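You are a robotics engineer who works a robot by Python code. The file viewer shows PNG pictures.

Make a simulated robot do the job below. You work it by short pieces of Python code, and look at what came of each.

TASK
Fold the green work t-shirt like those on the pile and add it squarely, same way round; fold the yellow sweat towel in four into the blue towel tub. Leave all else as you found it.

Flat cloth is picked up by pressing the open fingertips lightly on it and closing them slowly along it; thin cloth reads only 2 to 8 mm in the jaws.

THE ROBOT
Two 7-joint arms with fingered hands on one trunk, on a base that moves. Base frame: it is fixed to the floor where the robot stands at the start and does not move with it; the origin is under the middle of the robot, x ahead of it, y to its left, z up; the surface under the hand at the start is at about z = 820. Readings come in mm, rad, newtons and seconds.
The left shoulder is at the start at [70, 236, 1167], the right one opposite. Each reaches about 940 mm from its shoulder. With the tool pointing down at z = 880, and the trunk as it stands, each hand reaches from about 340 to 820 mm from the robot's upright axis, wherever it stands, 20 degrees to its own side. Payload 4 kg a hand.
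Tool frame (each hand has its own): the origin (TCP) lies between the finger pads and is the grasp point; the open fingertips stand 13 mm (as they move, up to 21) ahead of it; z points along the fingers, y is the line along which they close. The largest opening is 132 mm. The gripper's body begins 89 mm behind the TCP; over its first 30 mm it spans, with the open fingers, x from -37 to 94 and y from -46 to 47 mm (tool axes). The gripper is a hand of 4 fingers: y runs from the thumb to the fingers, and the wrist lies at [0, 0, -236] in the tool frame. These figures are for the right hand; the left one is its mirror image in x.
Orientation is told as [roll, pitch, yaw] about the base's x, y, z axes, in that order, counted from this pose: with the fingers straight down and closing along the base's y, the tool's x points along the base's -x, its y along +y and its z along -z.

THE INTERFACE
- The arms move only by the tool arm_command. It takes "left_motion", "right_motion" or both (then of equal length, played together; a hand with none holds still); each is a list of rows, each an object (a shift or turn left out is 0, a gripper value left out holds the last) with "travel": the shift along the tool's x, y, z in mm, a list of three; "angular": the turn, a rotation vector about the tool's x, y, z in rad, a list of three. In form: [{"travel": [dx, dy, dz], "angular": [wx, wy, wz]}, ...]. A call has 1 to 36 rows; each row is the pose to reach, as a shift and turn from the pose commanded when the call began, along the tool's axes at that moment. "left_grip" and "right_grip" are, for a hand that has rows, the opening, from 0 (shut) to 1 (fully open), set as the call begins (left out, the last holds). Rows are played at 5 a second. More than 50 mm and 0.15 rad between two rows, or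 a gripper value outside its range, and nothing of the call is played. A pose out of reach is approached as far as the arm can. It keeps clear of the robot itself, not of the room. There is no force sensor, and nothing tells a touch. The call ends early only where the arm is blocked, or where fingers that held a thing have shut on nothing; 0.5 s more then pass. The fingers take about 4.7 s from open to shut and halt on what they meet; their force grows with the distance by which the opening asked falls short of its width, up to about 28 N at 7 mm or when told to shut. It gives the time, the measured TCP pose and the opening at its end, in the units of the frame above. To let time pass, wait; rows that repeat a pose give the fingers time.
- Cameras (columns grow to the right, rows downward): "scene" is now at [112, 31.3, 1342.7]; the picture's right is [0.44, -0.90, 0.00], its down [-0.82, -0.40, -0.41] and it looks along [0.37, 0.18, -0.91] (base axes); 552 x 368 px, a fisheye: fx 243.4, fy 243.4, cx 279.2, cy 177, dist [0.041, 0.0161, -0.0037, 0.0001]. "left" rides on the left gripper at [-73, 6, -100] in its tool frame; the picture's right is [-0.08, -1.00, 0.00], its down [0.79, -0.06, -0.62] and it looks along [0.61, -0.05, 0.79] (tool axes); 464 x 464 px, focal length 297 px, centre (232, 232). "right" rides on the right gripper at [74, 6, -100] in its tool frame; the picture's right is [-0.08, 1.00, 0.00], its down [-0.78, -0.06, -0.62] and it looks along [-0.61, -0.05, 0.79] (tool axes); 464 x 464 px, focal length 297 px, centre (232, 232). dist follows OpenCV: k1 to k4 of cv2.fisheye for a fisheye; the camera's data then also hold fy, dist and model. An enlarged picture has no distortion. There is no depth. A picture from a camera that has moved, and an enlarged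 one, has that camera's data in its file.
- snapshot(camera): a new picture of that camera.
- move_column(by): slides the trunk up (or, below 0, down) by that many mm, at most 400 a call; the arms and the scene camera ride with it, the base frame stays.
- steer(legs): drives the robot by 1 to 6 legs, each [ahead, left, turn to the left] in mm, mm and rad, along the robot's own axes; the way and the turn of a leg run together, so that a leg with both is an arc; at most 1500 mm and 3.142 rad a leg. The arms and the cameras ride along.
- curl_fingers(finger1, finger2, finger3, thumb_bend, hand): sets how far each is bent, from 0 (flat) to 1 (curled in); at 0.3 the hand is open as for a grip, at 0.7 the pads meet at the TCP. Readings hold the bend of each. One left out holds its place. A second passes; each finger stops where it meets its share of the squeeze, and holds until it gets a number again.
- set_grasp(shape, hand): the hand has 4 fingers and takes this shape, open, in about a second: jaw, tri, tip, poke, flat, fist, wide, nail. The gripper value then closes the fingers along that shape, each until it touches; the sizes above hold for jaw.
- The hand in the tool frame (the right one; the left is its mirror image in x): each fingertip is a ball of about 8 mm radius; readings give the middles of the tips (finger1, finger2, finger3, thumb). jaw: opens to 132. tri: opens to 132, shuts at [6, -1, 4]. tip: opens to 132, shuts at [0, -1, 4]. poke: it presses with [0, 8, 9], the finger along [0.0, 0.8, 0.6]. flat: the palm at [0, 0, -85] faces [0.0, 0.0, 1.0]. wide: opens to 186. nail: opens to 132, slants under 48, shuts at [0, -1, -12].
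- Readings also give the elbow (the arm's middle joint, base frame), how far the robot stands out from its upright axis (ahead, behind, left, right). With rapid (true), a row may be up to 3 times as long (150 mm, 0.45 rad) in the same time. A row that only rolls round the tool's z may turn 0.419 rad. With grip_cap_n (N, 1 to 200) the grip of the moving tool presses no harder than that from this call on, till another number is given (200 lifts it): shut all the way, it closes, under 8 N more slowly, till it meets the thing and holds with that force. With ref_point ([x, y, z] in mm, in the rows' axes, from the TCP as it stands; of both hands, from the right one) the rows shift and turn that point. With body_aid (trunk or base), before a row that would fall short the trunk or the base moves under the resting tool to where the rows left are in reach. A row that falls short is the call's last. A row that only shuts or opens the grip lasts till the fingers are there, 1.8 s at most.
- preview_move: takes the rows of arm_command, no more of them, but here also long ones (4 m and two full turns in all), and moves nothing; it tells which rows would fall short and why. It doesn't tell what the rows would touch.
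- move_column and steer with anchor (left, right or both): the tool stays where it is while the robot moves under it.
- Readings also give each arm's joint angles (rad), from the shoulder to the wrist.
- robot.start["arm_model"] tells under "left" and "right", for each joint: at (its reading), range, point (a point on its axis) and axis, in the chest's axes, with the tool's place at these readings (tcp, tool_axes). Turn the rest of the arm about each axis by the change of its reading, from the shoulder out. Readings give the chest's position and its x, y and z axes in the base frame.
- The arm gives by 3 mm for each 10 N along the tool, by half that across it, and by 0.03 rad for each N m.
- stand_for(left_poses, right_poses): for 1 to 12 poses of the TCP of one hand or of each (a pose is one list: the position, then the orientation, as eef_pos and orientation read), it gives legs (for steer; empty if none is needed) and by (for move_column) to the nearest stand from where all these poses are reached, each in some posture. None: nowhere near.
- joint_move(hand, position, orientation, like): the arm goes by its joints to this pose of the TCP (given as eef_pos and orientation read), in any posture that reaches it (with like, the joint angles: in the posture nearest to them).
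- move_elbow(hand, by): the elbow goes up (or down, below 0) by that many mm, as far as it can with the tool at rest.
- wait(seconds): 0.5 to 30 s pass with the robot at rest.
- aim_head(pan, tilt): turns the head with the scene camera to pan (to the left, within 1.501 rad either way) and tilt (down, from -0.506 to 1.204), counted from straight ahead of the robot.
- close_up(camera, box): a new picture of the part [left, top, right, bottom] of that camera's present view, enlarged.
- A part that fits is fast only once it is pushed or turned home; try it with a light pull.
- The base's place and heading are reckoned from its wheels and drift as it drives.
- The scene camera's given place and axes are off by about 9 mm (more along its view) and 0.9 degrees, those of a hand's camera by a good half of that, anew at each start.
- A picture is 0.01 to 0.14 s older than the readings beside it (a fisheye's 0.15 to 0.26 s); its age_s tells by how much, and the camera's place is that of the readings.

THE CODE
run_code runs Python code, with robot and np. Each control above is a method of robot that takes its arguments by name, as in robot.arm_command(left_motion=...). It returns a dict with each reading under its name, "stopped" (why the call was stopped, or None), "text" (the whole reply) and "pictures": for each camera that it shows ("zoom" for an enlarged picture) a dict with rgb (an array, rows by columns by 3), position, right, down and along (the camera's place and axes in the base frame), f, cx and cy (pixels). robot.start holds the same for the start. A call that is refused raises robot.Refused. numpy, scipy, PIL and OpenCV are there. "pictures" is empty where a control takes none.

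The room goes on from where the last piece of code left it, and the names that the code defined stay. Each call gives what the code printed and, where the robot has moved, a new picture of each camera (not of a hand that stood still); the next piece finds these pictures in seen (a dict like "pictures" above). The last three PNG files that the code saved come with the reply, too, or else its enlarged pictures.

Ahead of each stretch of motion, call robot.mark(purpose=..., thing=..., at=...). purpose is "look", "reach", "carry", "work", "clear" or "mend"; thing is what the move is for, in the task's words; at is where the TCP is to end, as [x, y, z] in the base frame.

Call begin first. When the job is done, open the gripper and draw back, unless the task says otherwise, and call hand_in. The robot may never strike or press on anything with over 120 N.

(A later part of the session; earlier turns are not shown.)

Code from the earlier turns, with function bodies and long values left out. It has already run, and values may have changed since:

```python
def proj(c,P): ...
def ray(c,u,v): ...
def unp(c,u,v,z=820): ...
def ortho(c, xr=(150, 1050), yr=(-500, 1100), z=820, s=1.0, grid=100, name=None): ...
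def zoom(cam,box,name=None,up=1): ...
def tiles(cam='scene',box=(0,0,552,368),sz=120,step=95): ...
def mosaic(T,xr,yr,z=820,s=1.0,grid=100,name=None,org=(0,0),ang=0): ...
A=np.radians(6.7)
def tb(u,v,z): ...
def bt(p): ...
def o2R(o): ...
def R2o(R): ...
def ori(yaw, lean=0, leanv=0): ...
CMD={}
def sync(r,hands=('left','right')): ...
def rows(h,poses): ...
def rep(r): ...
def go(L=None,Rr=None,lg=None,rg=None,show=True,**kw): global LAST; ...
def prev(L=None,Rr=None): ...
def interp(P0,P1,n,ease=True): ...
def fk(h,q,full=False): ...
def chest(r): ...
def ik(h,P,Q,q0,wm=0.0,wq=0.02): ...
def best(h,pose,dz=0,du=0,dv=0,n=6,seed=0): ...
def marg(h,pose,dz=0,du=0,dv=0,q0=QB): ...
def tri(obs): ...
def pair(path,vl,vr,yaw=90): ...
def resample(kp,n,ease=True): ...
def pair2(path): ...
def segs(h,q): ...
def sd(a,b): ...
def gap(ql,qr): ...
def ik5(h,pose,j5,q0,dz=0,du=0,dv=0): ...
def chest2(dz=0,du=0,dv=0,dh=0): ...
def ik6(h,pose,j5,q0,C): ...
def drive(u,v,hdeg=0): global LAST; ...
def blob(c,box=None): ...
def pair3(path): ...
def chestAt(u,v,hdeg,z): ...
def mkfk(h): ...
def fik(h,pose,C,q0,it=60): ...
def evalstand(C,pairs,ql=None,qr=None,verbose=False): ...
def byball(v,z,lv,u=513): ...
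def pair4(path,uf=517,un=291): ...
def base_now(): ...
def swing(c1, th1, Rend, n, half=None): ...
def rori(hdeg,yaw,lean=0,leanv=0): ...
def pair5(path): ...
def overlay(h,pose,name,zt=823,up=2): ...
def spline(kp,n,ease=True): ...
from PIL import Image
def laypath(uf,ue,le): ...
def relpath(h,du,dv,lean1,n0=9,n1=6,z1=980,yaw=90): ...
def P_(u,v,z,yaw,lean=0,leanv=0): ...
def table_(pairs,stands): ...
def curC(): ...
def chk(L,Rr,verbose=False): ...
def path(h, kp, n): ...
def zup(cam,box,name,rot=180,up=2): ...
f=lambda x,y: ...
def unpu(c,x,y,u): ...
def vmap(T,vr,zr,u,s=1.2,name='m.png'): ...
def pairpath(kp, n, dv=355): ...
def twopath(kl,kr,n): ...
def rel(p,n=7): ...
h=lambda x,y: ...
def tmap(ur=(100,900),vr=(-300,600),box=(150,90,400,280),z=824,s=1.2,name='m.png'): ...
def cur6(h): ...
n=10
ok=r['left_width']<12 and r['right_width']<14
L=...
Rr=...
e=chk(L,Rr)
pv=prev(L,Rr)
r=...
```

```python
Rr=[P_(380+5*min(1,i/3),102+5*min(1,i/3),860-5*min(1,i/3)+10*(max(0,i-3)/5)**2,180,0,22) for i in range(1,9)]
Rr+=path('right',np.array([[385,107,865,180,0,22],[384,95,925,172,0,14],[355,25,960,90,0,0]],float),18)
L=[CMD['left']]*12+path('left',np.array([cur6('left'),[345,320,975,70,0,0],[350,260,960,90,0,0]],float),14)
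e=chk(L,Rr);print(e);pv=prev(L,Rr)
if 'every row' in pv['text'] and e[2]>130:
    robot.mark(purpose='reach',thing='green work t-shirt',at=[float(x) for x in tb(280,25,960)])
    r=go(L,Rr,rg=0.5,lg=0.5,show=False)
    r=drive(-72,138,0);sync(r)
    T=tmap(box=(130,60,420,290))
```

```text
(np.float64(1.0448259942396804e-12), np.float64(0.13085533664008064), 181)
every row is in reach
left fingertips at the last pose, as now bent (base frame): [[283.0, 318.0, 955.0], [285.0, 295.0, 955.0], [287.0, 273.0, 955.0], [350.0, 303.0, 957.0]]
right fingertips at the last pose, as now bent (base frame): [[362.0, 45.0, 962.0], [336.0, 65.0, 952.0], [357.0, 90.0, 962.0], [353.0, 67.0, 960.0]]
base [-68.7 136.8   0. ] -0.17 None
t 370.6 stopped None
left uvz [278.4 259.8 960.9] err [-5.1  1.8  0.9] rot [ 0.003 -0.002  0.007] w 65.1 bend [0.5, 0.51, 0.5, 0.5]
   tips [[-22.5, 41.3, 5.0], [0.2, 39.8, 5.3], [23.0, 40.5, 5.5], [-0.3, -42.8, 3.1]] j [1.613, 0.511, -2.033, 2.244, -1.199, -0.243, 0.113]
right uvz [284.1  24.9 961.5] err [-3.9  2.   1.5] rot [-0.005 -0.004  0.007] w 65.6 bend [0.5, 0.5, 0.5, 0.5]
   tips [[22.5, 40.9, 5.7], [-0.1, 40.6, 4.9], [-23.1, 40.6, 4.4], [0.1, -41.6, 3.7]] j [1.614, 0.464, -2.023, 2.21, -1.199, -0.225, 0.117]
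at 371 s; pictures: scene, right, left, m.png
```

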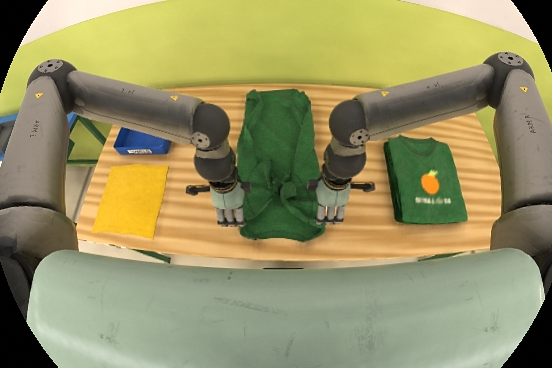

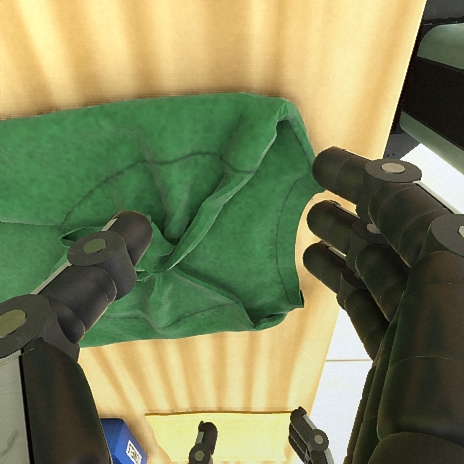

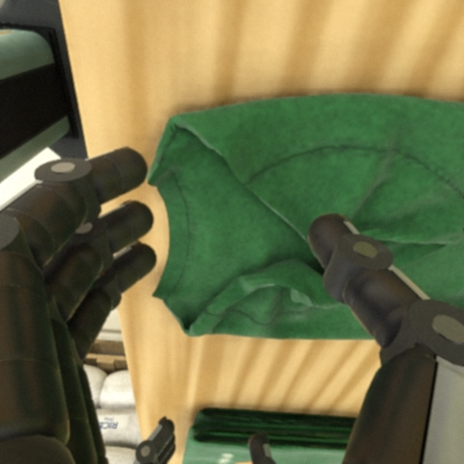

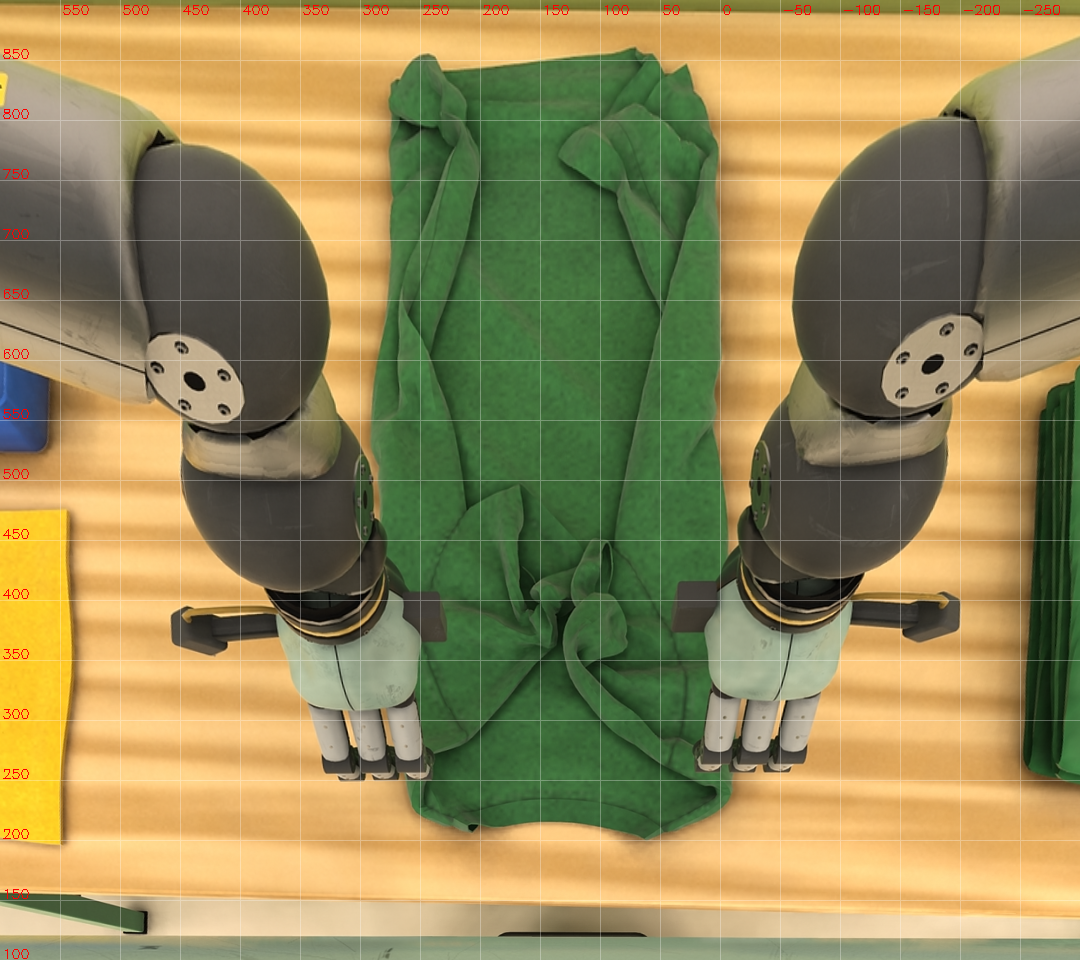

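```python
cl,cr=seen['left'],seen['right']
mosaic([cl],(170,370),(140,320),z=826,s=3,grid=20,ang=A,name='ml.png');mosaic([cr],(170,370),(-30,150),z=826,s=3,grid=20,ang=A,name='mr.png')
Image.fromarray(np.hstack([np.array(Image.open('ml.png')),np.array(Image.open('mr.png'))])).save('m.png')
overlay('left',P_(246,246,835,90),'o1.png');overlay('right',P_(245,32,835,90),'o2.png')
```

```text
at 371 s; pictures: m.png, o1.png, o2.png
```

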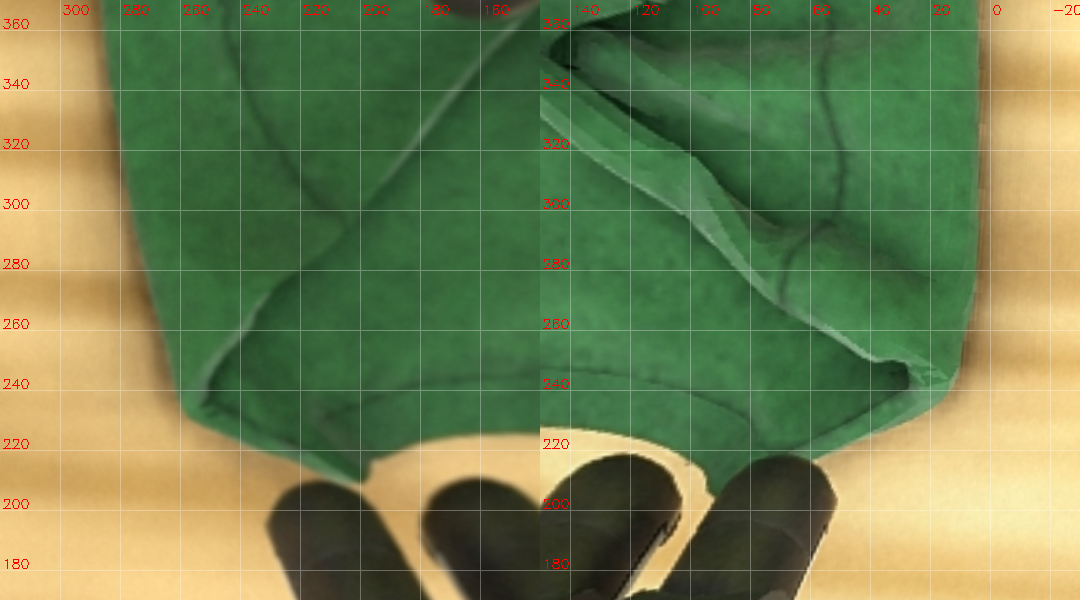

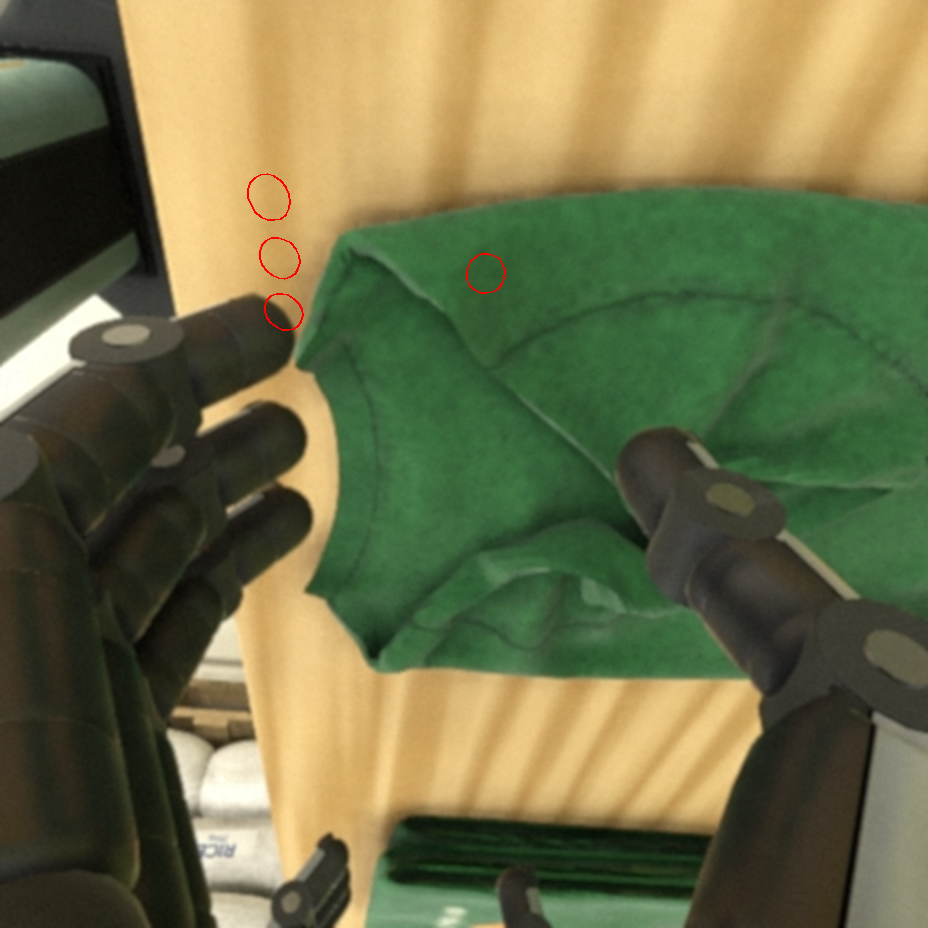

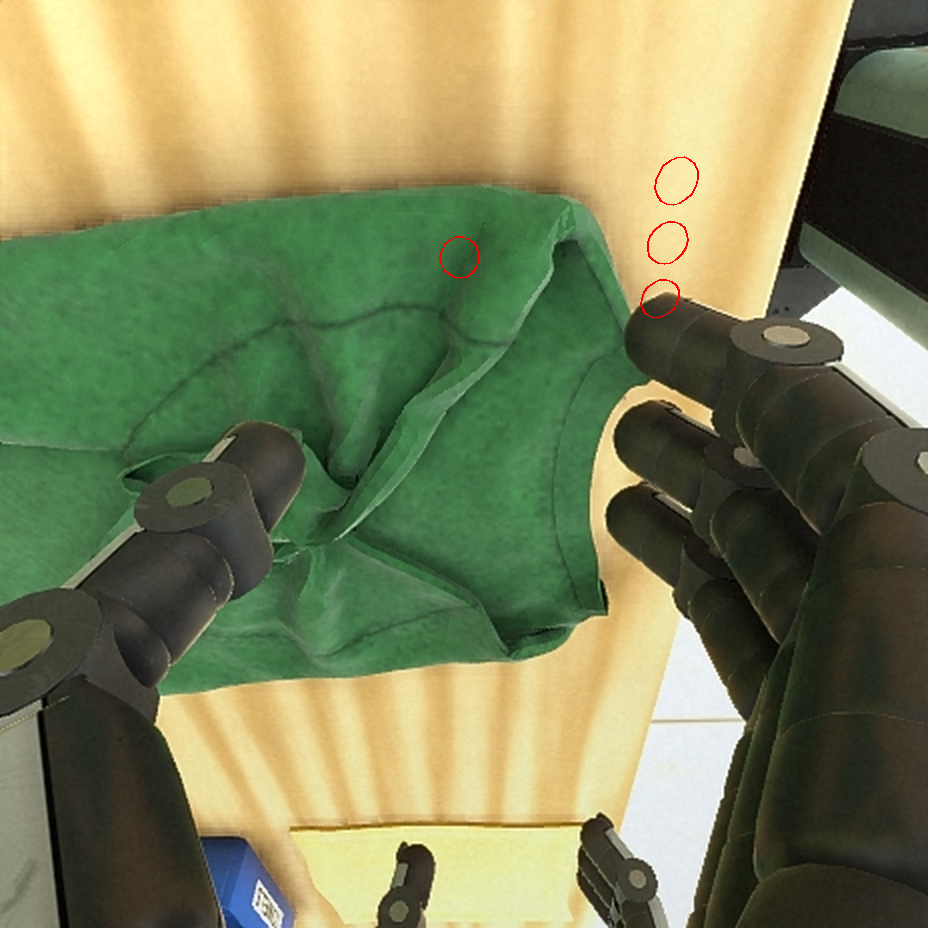

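```python
L,Rr=twopath([cur6('left'),[254,243,885,86,-3,0],[250,240,835,85,-3,0]],[cur6('right'),[253,40,885,94,-3,0],[248,42,835,95,-3,0]],8)
e=chk(L,Rr);print(e);pv=prev(L,Rr)
if 'every row' in pv['text']: r=go(L,Rr)
```

```text
(np.float64(5.695409246776564e-13), np.float64(0.2745019679543037), 194)
every row is in reach
left fingertips at the last pose, as now bent (base frame): [[180.0, 290.0, 827.0], [181.0, 267.0, 827.0], [181.0, 244.0, 827.0], [264.0, 270.0, 833.0]]
right fingertips at the last pose, as now bent (base frame): [[207.0, 41.0, 826.0], [203.0, 63.0, 827.0], [198.0, 86.0, 827.0], [284.0, 80.0, 832.0]]
t 372.8 stopped None
left uvz [250.7 241.  837.7] err [0.7 1.  2.7] rot [-0.004  0.011 -0.004] w 65.1 bend [0.5, 0.51, 0.51, 0.5]
   tips [[-22.5, 41.3, 5.0], [0.2, 39.8, 5.3], [23.0, 40.3, 3.1], [-0.3, -42.8, 3.1]] j [1.339, 0.391, -2.18, 2.039, -1.011, -0.538, -0.089]
right uvz [248.8  41.9 835.2] err [ 0.8 -0.1  0.2] rot [ 0.002  0.    -0.004] w 65.5 bend [0.5, 0.5, 0.5, 0.5]
   tips [[23.5, 40.6, 4.9], [-0.1, 40.6, 4.9], [-23.6, 39.7, 4.6], [0.0, -42.7, 4.4]] j [1.335, 0.344, -2.187, 2.025, -1.016, -0.546, -0.045]
at 373 s; pictures: scene, right, left
```

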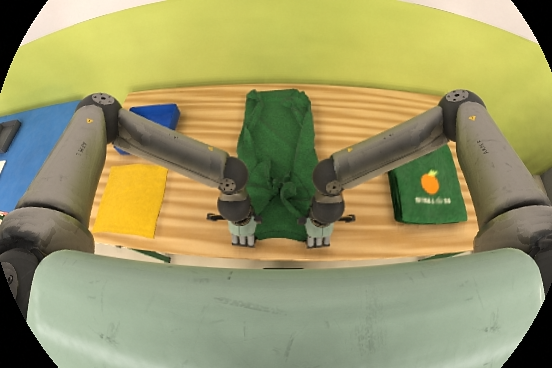

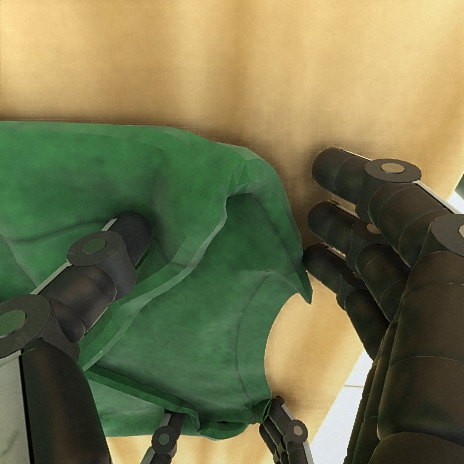

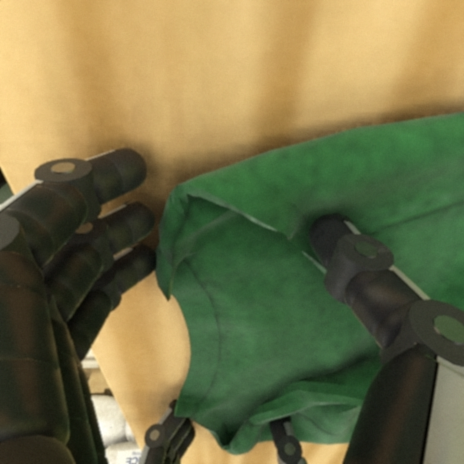

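```python
n=13
L=[P_(250+28*min(1,i/11),240-2*min(1,i/11),835.5,85,-2) for i in range(1,n+1)]
Rr=[P_(248+28*min(1,i/11),42+2*min(1,i/11),834,95,-2) for i in range(1,n+1)]
r=go(L,Rr,lg=0,rg=0)
```

```text
t 375.9 stopped None
left uvz [278.8 237.1 838.4] err [ 0.8 -0.9  2.9] rot [-0.001 -0.003  0.001] w 5.3 bend [0.73, 0.69, 0.69, 0.65]
   tips [[-22.9, 1.2, 4.8], [0.4, 8.8, 7.3], [22.8, 9.5, 5.8], [-0.6, -19.4, 3.2]] j [1.356, 0.391, -2.155, 1.967, -1.005, -0.469, -0.145]
right uvz [276.3  44.6 835.6] err [0.3 0.6 1.6] rot [ 0.001 -0.     0.004] w 2.4 bend [0.71, 0.71, 0.7, 0.65]
   tips [[22.8, 3.0, 6.0], [0.3, 4.9, 6.4], [-23.6, 6.7, 7.3], [0.3, -19.4, 4.0]] j [1.354, 0.349, -2.161, 1.95, -1.004, -0.461, -0.127]
at 376 s; pictures: scene, right, left
```

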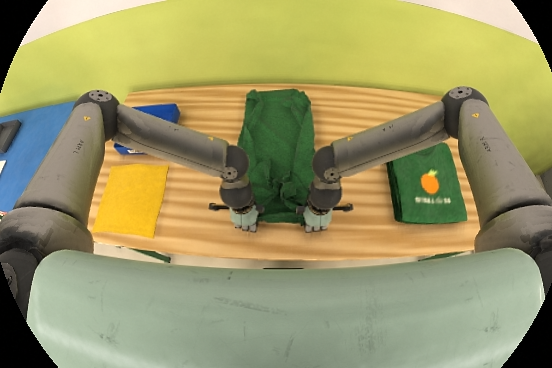

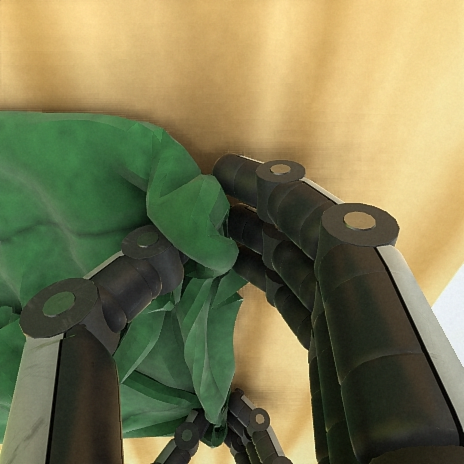

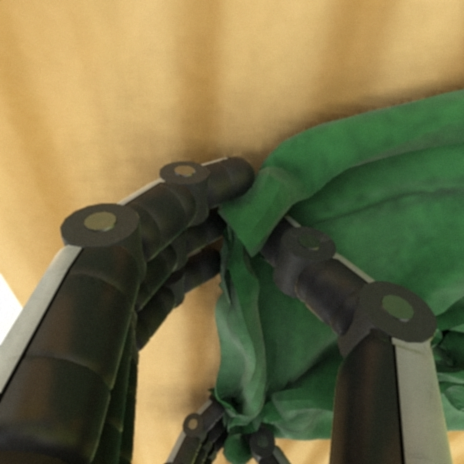

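```python
def pair(kp,n,vl,vr,yl=85,yr=95,dzr=0):
    kl=[cur6('left')]+[[k[0],vl,k[1],yl,k[2],0] for k in kp];kr=[cur6('right')]+[[k[0]-2,vr,k[1]+dzr,yr,k[2],0] for k in kp]
    return twopath(kl,kr,n)
L,Rr=pair([(265,885,-6),(262,990,-6),(305,1115,-4)],14,238,44,dzr=-2)
e=chk(L,Rr);print(e);pv=prev(L,Rr)
if 'every row' in pv['text']:
    robot.mark(purpose='work',thing='green work t-shirt',at=[float(x) for x in tb(620,238,865)])
    r=go(L,Rr)
    T=tmap(box=(130,60,420,290))
```

```text
(np.float64(6.075141951202369e-13), np.float64(0.08836761322263786), 176)
every row is in reach
left fingertips at the last pose, as now bent (base frame): [[282.0, 296.0, 1113.0], [268.0, 272.0, 1108.0], [276.0, 250.0, 1111.0], [290.0, 273.0, 1114.0]]
right fingertips at the last pose, as now bent (base frame): [[306.0, 58.0, 1110.0], [292.0, 79.0, 1106.0], [295.0, 103.0, 1109.0], [312.0, 83.0, 1110.0]]
t 381.2 stopped None
left uvz [ 306.   237.9 1113.5] err [ 1.  -0.1 -1.5] rot [ 0.004 -0.001 -0.006] w 3.2 bend [0.77, 0.68, 0.74, 0.67]
   tips [[-22.7, -8.4, 0.6], [-0.4, 10.0, 6.4], [23.1, -1.0, 3.0], [0.4, -12.7, 0.4]] j [2.047, 0.48, -1.906, 2.367, -1.223, 0.15, 0.19]
right uvz [ 304.5   45.  1111.6] err [ 1.5  1.  -1.4] rot [0.001 0.002 0.002] w 0.9 bend [0.76, 0.7, 0.74, 0.66]
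   tips [[23.3, -5.9, 1.6], [0.1, 7.2, 5.8], [-22.7, -1.7, 2.4], [0.2, -14.7, 3.6]] j [2.033, 0.445, -1.895, 2.351, -1.218, 0.148, 0.213]
at 382 s; pictures: scene, right, left, m.png
```

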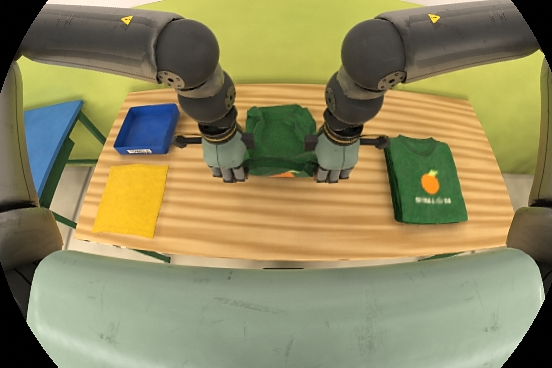

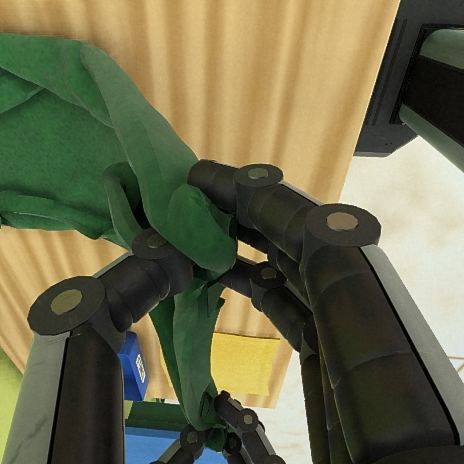

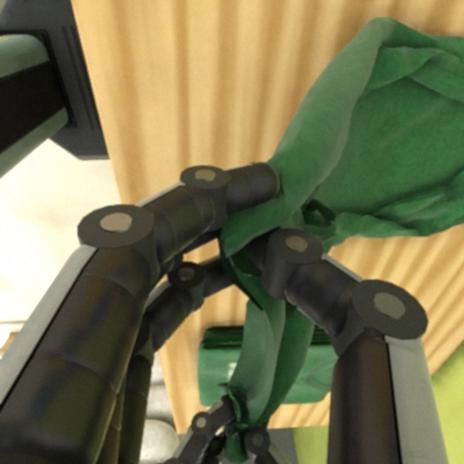

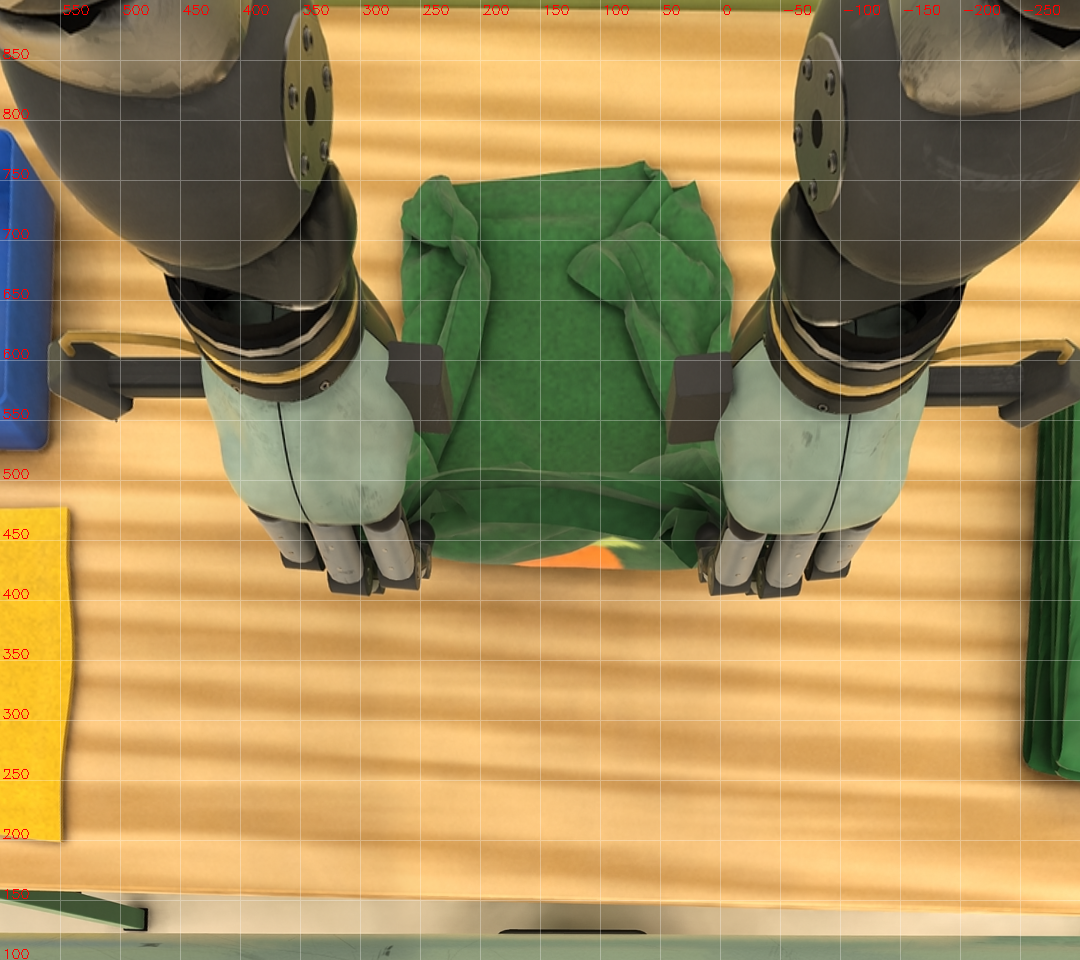

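```python
r=drive(-149,137,0);sync(r)
r=drive(-5,137,0);sync(r)
T=tmap(box=(130,60,420,290))
```

```text
base [-150.1  138.     0. ] 0.12 None
t 383.4 stopped None
left uvz [ 222.7  239.9 1114.6] err [ 0.  -1.3 -0.4] rot [ 0.005 -0.004 -0.009] w 3.2 bend [0.77, 0.68, 0.74, 0.67]
   tips [[-22.7, -8.4, 0.6], [-0.4, 10.0, 6.4], [23.1, -1.0, 3.0], [0.4, -12.7, 0.4]] j [2.046, 0.483, -1.908, 2.365, -1.223, 0.15, 0.185]
right uvz [ 220.9   45.7 1112.7] err [-0.7 -1.4 -0.3] rot [-0.001 -0.003  0.   ] w 0.9 bend [0.76, 0.7, 0.74, 0.66]
   tips [[23.3, -5.9, 1.6], [0.1, 7.2, 5.8], [-22.7, -1.7, 2.4], [0.2, -14.7, 3.6]] j [2.033, 0.445, -1.895, 2.351, -1.218, 0.147, 0.211]
base [ -5.1 133.9   0. ] -0.05 None
t 385.1 stopped None
left uvz [ 365.4  237.  1115. ] err [-2.6  2.3  0.4] rot [ 0.001 -0.     0.001] w 3.2 bend [0.77, 0.68, 0.74, 0.67]
   tips [[-22.7, -8.4, 0.6], [-0.4, 10.0, 6.4], [23.1, -1.0, 3.0], [0.4, -12.7, 0.4]] j [2.047, 0.483, -1.906, 2.372, -1.223, 0.15, 0.19]
right uvz [ 363.2   43.2 1113.2] err [-2.5  2.6  0.5] rot [-0.  0.  0.] w 0.9 bend [0.76, 0.7, 0.74, 0.66]
   tips [[23.3, -5.9, 1.6], [0.1, 7.2, 5.8], [-22.7, -1.7, 2.4], [0.2, -14.7, 3.6]] j [2.035, 0.445, -1.894, 2.356, -1.218, 0.148, 0.218]
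at 386 s; pictures: scene, right, left, m.png
```

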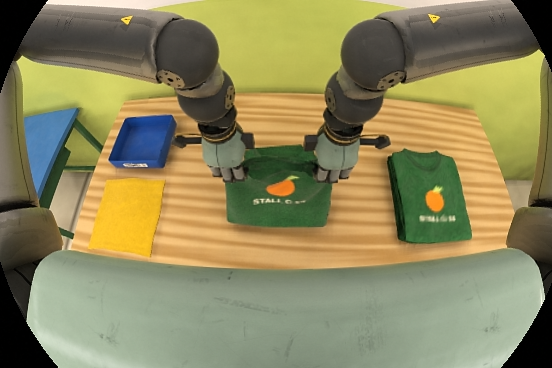

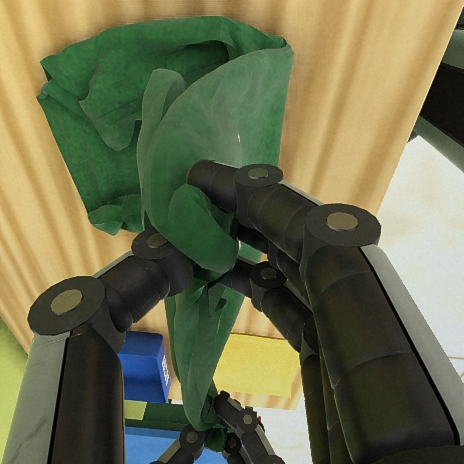

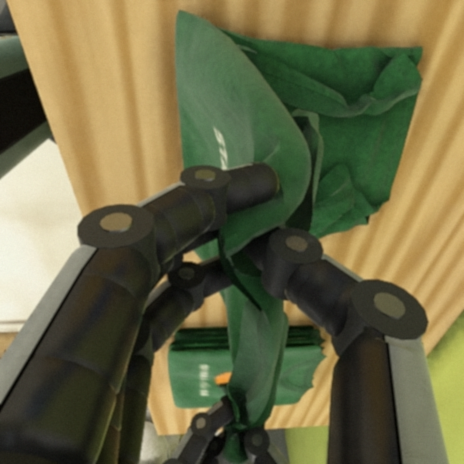

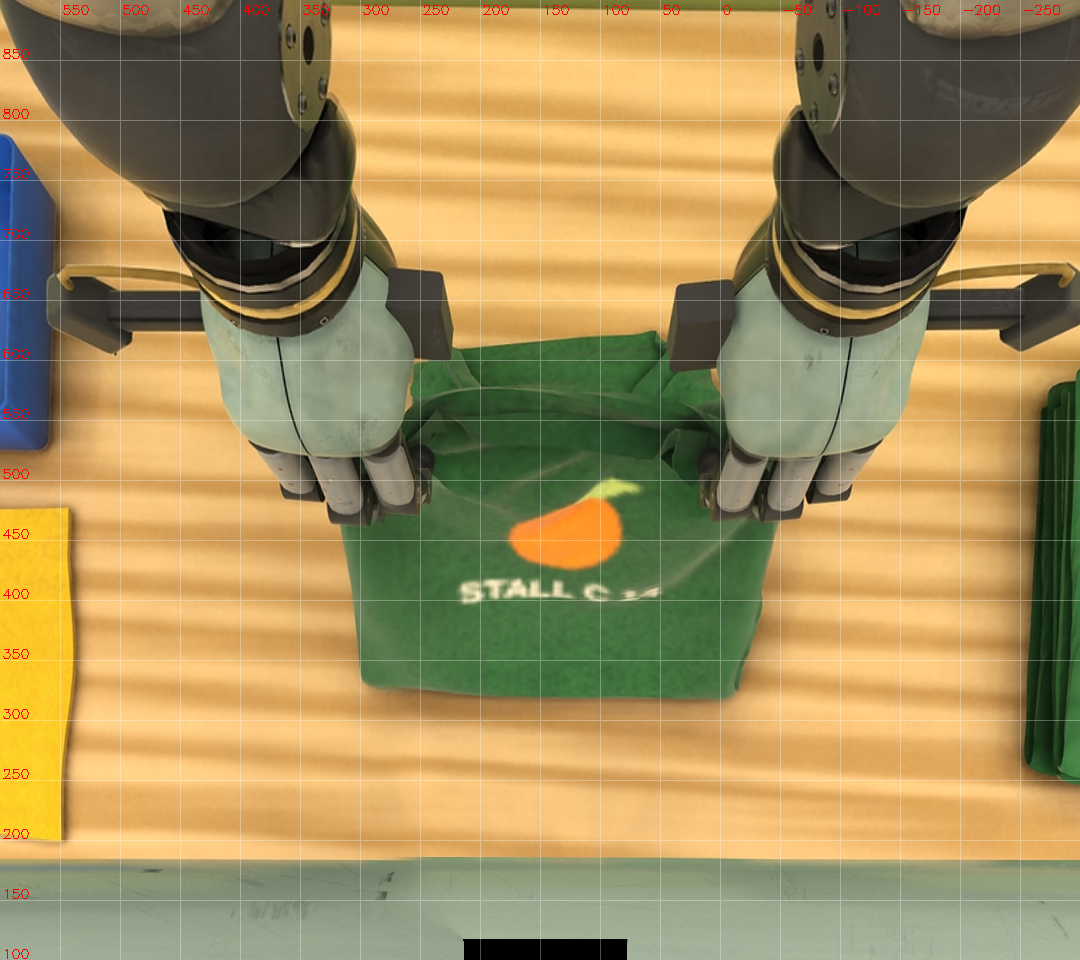

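```python
r=drive(-85,135,0);sync(r)
u0=bt(CMD['left'][0])[0]
L,Rr=pair([(u0-8,1085,-4),(u0-18,1058,-4)],4,238,44,dzr=-2)
e=chk(L,Rr);print(e);pv=prev(L,Rr)
if 'every row' in pv['text']:
    r=go(L,Rr)
    T=tmap(box=(130,60,420,290))
```

```text
base [-89.3 134.4   0. ] -0.23 None
t 389.4 stopped None
left uvz [ 284.3  238.5 1115. ] err [2.7 2.1 0. ] rot [-0.001  0.     0.003] w 3.2 bend [0.77, 0.68, 0.74, 0.67]
   tips [[-22.7, -8.4, 0.6], [-0.4, 10.0, 6.4], [23.1, -1.0, 3.0], [0.4, -12.7, 0.4]] j [2.047, 0.483, -1.908, 2.367, -1.223, 0.15, 0.187]
right uvz [ 281.8   44.9 1113.5] err [3.  2.3 0.3] rot [-0.     0.     0.003] w 0.9 bend [0.76, 0.7, 0.74, 0.66]
   tips [[23.3, -5.9, 1.6], [0.1, 7.2, 5.8], [-22.7, -1.7, 2.4], [0.2, -14.7, 3.6]] j [2.035, 0.445, -1.894, 2.353, -1.218, 0.148, 0.215]
(np.float64(5.204330238020956e-13), np.float64(0.12930973787717903), 193)
every row is in reach
left fingertips at the last pose, as now bent (base frame): [[246.0, 291.0, 1057.0], [230.0, 267.0, 1051.0], [241.0, 245.0, 1055.0], [251.0, 268.0, 1058.0]]
right fingertips at the last pose, as now bent (base frame): [[270.0, 54.0, 1054.0], [253.0, 73.0, 1049.0], [257.0, 98.0, 1054.0], [274.0, 78.0, 1053.0]]
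t 391.2 stopped None
left uvz [ 268.9  237.4 1057.4] err [ 2.7 -0.6 -0.6] rot [ 0.003  0.001 -0.006] w 3.2 bend [0.77, 0.68, 0.74, 0.67]
   tips [[-22.7, -8.4, 0.6], [-0.4, 10.0, 6.4], [23.1, -1.0, 3.0], [0.4, -12.7, 0.4]] j [1.915, 0.44, -1.977, 2.388, -1.197, -0.035, 0.23]
right uvz [ 266.7   44.2 1054.9] err [ 2.4  0.2 -1.1] rot [0.001 0.002 0.   ] w 0.9 bend [0.76, 0.7, 0.74, 0.66]
   tips [[23.3, -5.9, 1.6], [0.1, 7.2, 5.8], [-22.7, -1.7, 2.4], [0.2, -14.7, 3.6]] j [1.904, 0.401, -1.97, 2.372, -1.194, -0.037, 0.255]
at 392 s; pictures: scene, right, left, m.png
```

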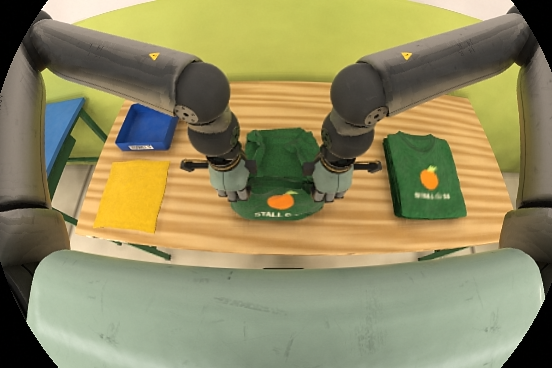

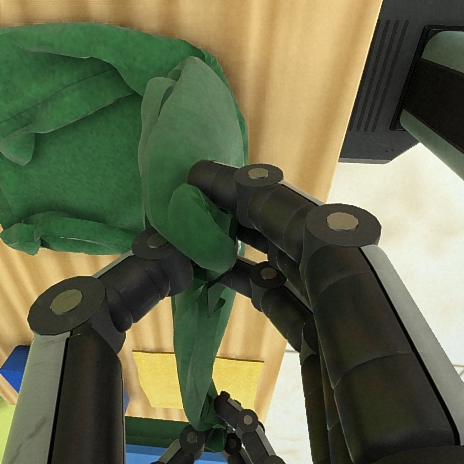

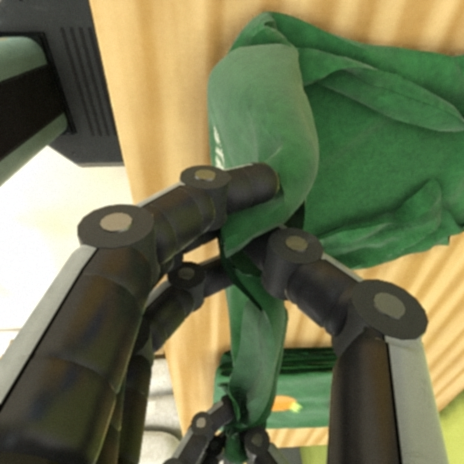

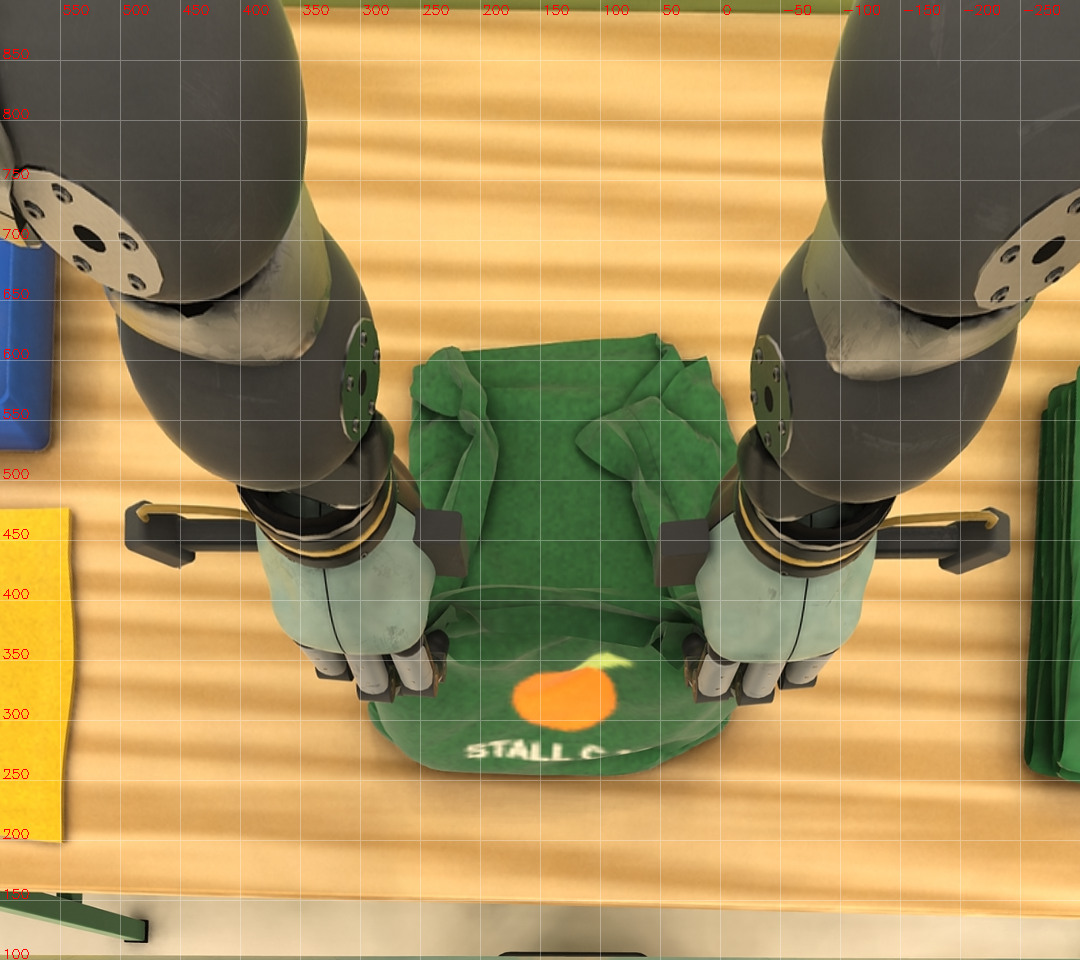

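```python
L,Rr=pair([(340,1040,2),(420,985,9),(500,917,16),(553,870,20)],16,238,44,dzr=-2)
e=chk(L,Rr);print(e);pv=prev(L,Rr)
if 'every row' in pv['text']:
    robot.mark(purpose='work',thing='green work t-shirt',at=[float(x) for x in L[-1][0]])
    r=go(L,Rr)
    T=tmap(ur=(200,750),vr=(-100,400),box=(190,90,370,260),z=835,s=1.8)
```

```text
(np.float64(55.56382775776726), np.float64(0.0), 94)
left hand would fall short: row 13, 14, 15, 16 (row 13: joint 3 at its end (1 is at the shoulder); short by 7.0 mm and 0.0 rad; the last pose is in reach with the trunk moved by -50.0 mm; with body_aid the robot looks for a place from which the rows are in reach)
right hand would fall short: row 13, 14, 15, 16 (row 13: joint 3 at its end (1 is at the shoulder); short by 9.0 mm and 0.017 rad; the last pose is in reach with the trunk moved by -100.0 mm; with body_aid the robot looks for a place from which the rows are in reach)
left fingertips at the last pose, as now bent (base frame): [[530.0, 324.0, 865.0], [512.0, 300.0, 867.0], [524.0, 278.0, 867.0], [535.0, 301.0, 864.0]]
right fingertips at the last pose, as now bent (base frame): [[554.0, 87.0, 862.0], [536.0, 107.0, 864.0], [541.0, 131.0, 865.0], [556.0, 111.0, 859.0]]
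at 392 s; pictures: scene
```

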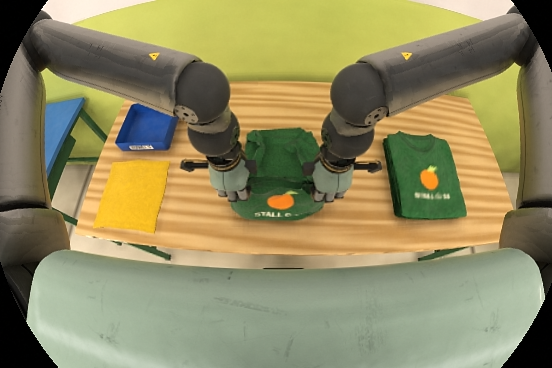

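```python
robot.mark(purpose='work',thing='green work t-shirt',at=[float(x) for x in tb(553,238,870)])
r=drive(-10,135,0);sync(r)
L,Rr=pair([(420,990,7),(500,918,13),(553,870,16)],13,238,44,dzr=-2)
e=chk(L,Rr);print(e);pv=prev(L,Rr)
if 'every row' in pv['text'] and e[2]>130:
    r=go(L,Rr)
    T=tmap(ur=(200,750),vr=(-100,400),box=(190,90,370,260),z=835,s=1.8)
```

```text
base [-10.1 137.    0. ] 0.4 None
t 394.2 stopped None
left uvz [ 349.4  239.7 1057. ] err [ 5.6 -4.9 -1. ] rot [ 0.001  0.003 -0.011] w 3.2 bend [0.77, 0.68, 0.74, 0.67]
   tips [[-22.7, -8.4, 0.6], [-0.4, 10.0, 6.4], [23.1, -1.0, 3.0], [0.4, -12.7, 0.4]] j [1.916, 0.44, -1.977, 2.389, -1.197, -0.033, 0.232]
right uvz [ 348.2   46.1 1054.7] err [ 4.2 -4.4 -1.3] rot [ 0.001  0.004 -0.006] w 0.9 bend [0.76, 0.7, 0.74, 0.66]
   tips [[23.3, -5.9, 1.6], [0.1, 7.2, 5.8], [-22.7, -1.7, 2.4], [0.2, -14.7, 3.6]] j [1.906, 0.401, -1.969, 2.375, -1.194, -0.037, 0.257]
(np.float64(4.862563722707108e-13), np.float64(0.1788982190749948), 141)
every row is in reach
left fingertips at the last pose, as now bent (base frame): [[528.0, 324.0, 868.0], [510.0, 300.0, 869.0], [522.0, 278.0, 869.0], [533.0, 301.0, 867.0]]
right fingertips at the last pose, as now bent (base frame): [[552.0, 86.0, 865.0], [534.0, 106.0, 865.0], [539.0, 131.0, 867.0], [554.0, 111.0, 863.0]]
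t 398.4 stopped None
left uvz [552.8 236.7 871.5] err [-0.2 -1.3  1.5] rot [ 0.001 -0.004 -0.002] w 3.1 bend [0.77, 0.68, 0.74, 0.67]
   tips [[-22.7, -8.4, 0.6], [0.3, 10.3, 6.9], [23.1, -1.0, 3.0], [0.3, -11.7, 1.3]] j [1.433, 0.017, -2.222, 0.826, -1.154, 0.525, -0.785]
right uvz [550.3  44.1 868.6] err [-0.7  0.1  0.6] rot [-0.001 -0.    -0.004] w 0.3 bend [0.76, 0.7, 0.74, 0.67]
   tips [[23.3, -5.9, 1.6], [-0.1, 8.2, 7.3], [-22.7, -1.7, 2.4], [0.7, -13.5, 3.1]] j [1.435, 0.002, -2.246, 0.827, -1.133, 0.546, -0.749]
at 399 s; pictures: scene, right, left, m.png
```

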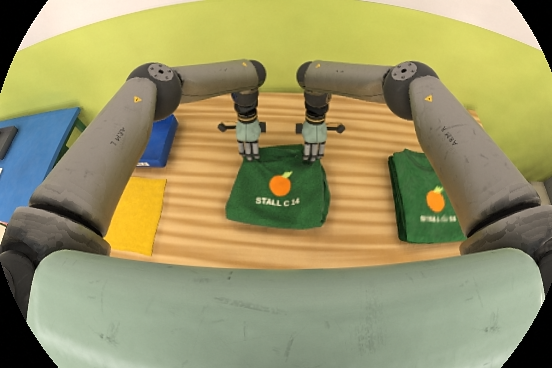

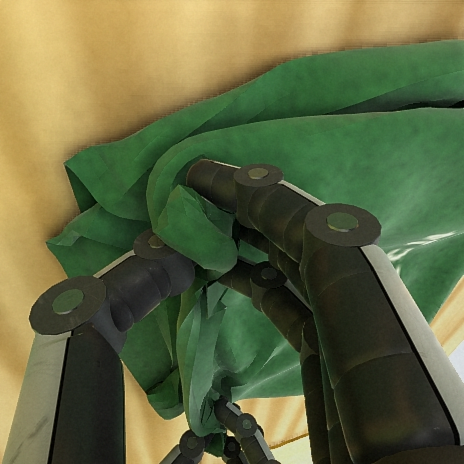

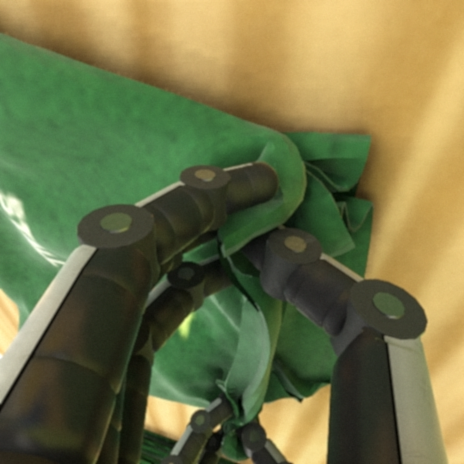

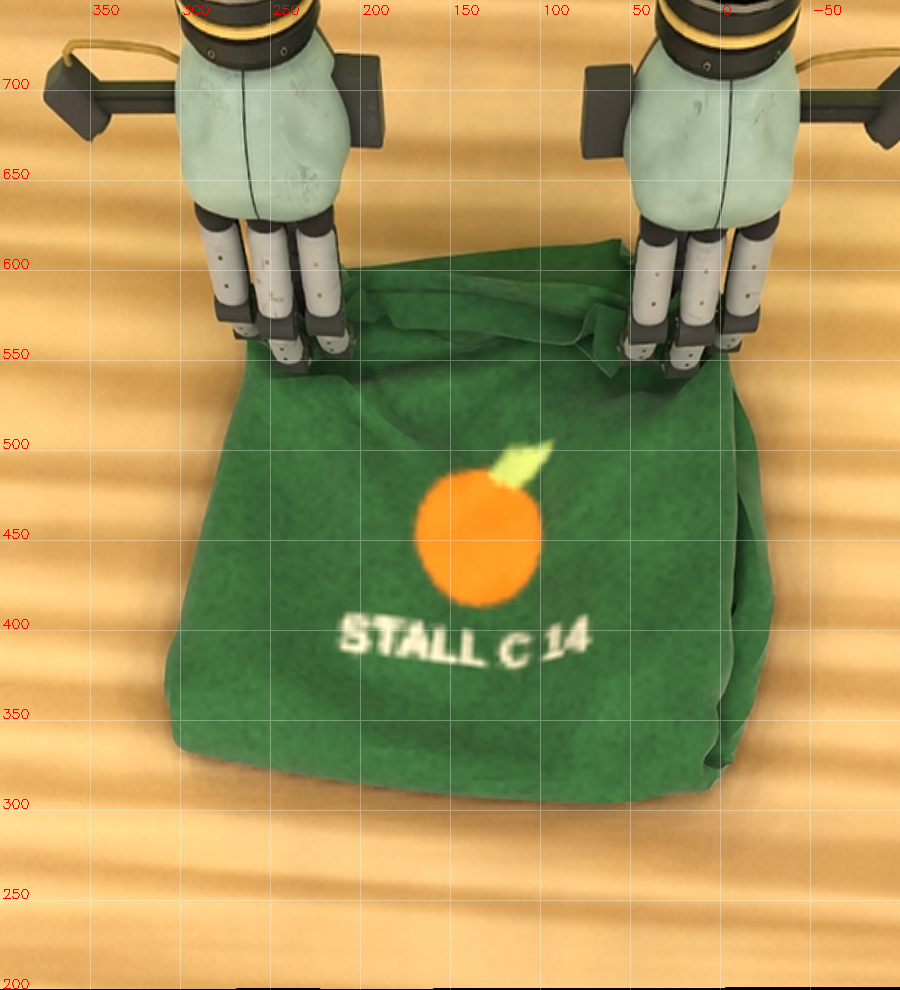

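```python
n=11
L=[P_(553+38*(i/n),238+6*min(1,i/3),870-4*min(1,i/3),85+5*i/n,16) for i in range(1,n+1)]
Rr=[P_(551+38*(i/n),44,868-4*min(1,i/3),95-5*i/n,16) for i in range(1,n+1)]
L2,R2=twopath([[591,244,866,90,16,0],[625,246,872,90,8,0],[630,252,935,90,2,0]],[[589,44,864,90,16,0],[623,42,870,90,8,0],[628,36,935,90,2,0]],7)
L+=L2;Rr+=R2
e=chk(L,Rr);print(e);pv=prev(L,Rr)
```

```text
(np.float64(23.299966837296203), np.float64(0.0), 115)
left hand would fall short: row 13 (row 13: joint 3 at its end (1 is at the shoulder); short by 15.0 mm and 0.035 rad; another posture of the arm reaches the last pose; with body_aid the robot looks for a place from which the rows are in reach)
right hand would fall short: row 11, 12 (row 11: joint 3 at its end (1 is at the shoulder); short by 5.0 mm and 0.0 rad; another posture of the arm reaches the last pose; with body_aid the robot looks for a place from which the rows are in reach)
left fingertips at the last pose, as now bent (base frame): [[601.0, 347.0, 936.0], [586.0, 322.0, 930.0], [600.0, 301.0, 934.0], [607.0, 325.0, 936.0]]
right fingertips at the last pose, as now bent (base frame): [[628.0, 87.0, 934.0], [611.0, 108.0, 930.0], [618.0, 132.0, 934.0], [632.0, 110.0, 933.0]]
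at 399 s; pictures: scene
```

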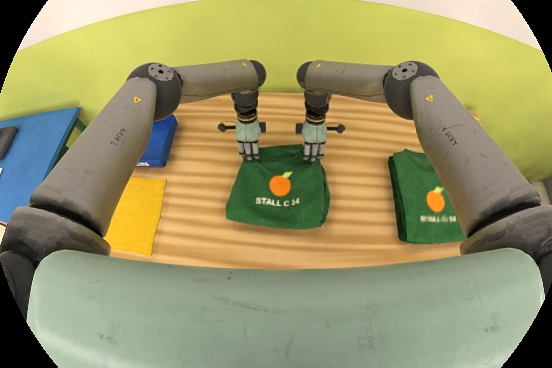

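```python
L=[P_(553+38*(i/n),238+6*min(1,i/3),870-4*min(1,i/3),85+5*i/n,16-12*i/n) for i in range(1,n+1)]
Rr=[P_(551+38*(i/n),44,868-4*min(1,i/3),95-5*i/n,16-12*i/n) for i in range(1,n+1)]
L2,R2=twopath([[591,244,866,90,4,0],[628,246,872,90,-5,0],[625,252,935,90,-3,0]],[[589,44,864,90,4,0],[626,42,870,90,-5,0],[623,36,935,90,-3,0]],7)
L+=L2;Rr+=R2
e=chk(L,Rr);print(e);pv=prev(L,Rr)
if 'every row' in pv['text'] and e[2]>130:
    robot.mark(purpose='clear',thing='green work t-shirt',at=[float(x) for x in L[-1][0]])
    r=go(L,Rr,lg=0.55,rg=0.55)
    T=tmap(ur=(200,750),vr=(-100,400),box=(190,90,370,260),z=835,s=1.8)
```

```text
(np.float64(1.1227693818202131e-12), np.float64(0.3233903873428583), 145)
every row is in reach
left fingertips at the last pose, as now bent (base frame): [[596.0, 347.0, 936.0], [582.0, 322.0, 929.0], [595.0, 300.0, 934.0], [602.0, 324.0, 936.0]]
right fingertips at the last pose, as now bent (base frame): [[623.0, 86.0, 935.0], [607.0, 107.0, 929.0], [614.0, 131.0, 935.0], [627.0, 110.0, 934.0]]
t 403.8 stopped None
left uvz [624.6 252.2 936.2] err [-0.4  0.2  1.2] rot [ 0.     0.    -0.002] w 73.3 bend [0.48, 0.48, 0.48, 0.48]
   tips [[-22.8, 44.1, 5.0], [0.1, 44.9, 5.8], [23.0, 43.9, 4.6], [-0.1, -45.2, 4.2]] j [1.578, 0.218, -2.08, 1.15, -1.072, 0.159, -0.588]
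right uvz [623.1  35.6 936.9] err [ 0.1 -0.4  1.9] rot [0.002 0.    0.002] w 72.2 bend [0.48, 0.48, 0.48, 0.49]
   tips [[23.2, 43.5, 5.2], [0.3, 44.5, 4.6], [-23.1, 45.0, 4.0], [-0.7, -45.5, 2.8]] j [1.587, 0.192, -2.098, 1.155, -1.058, 0.169, -0.552]
at 404 s; pictures: scene, right, left, m.png
```

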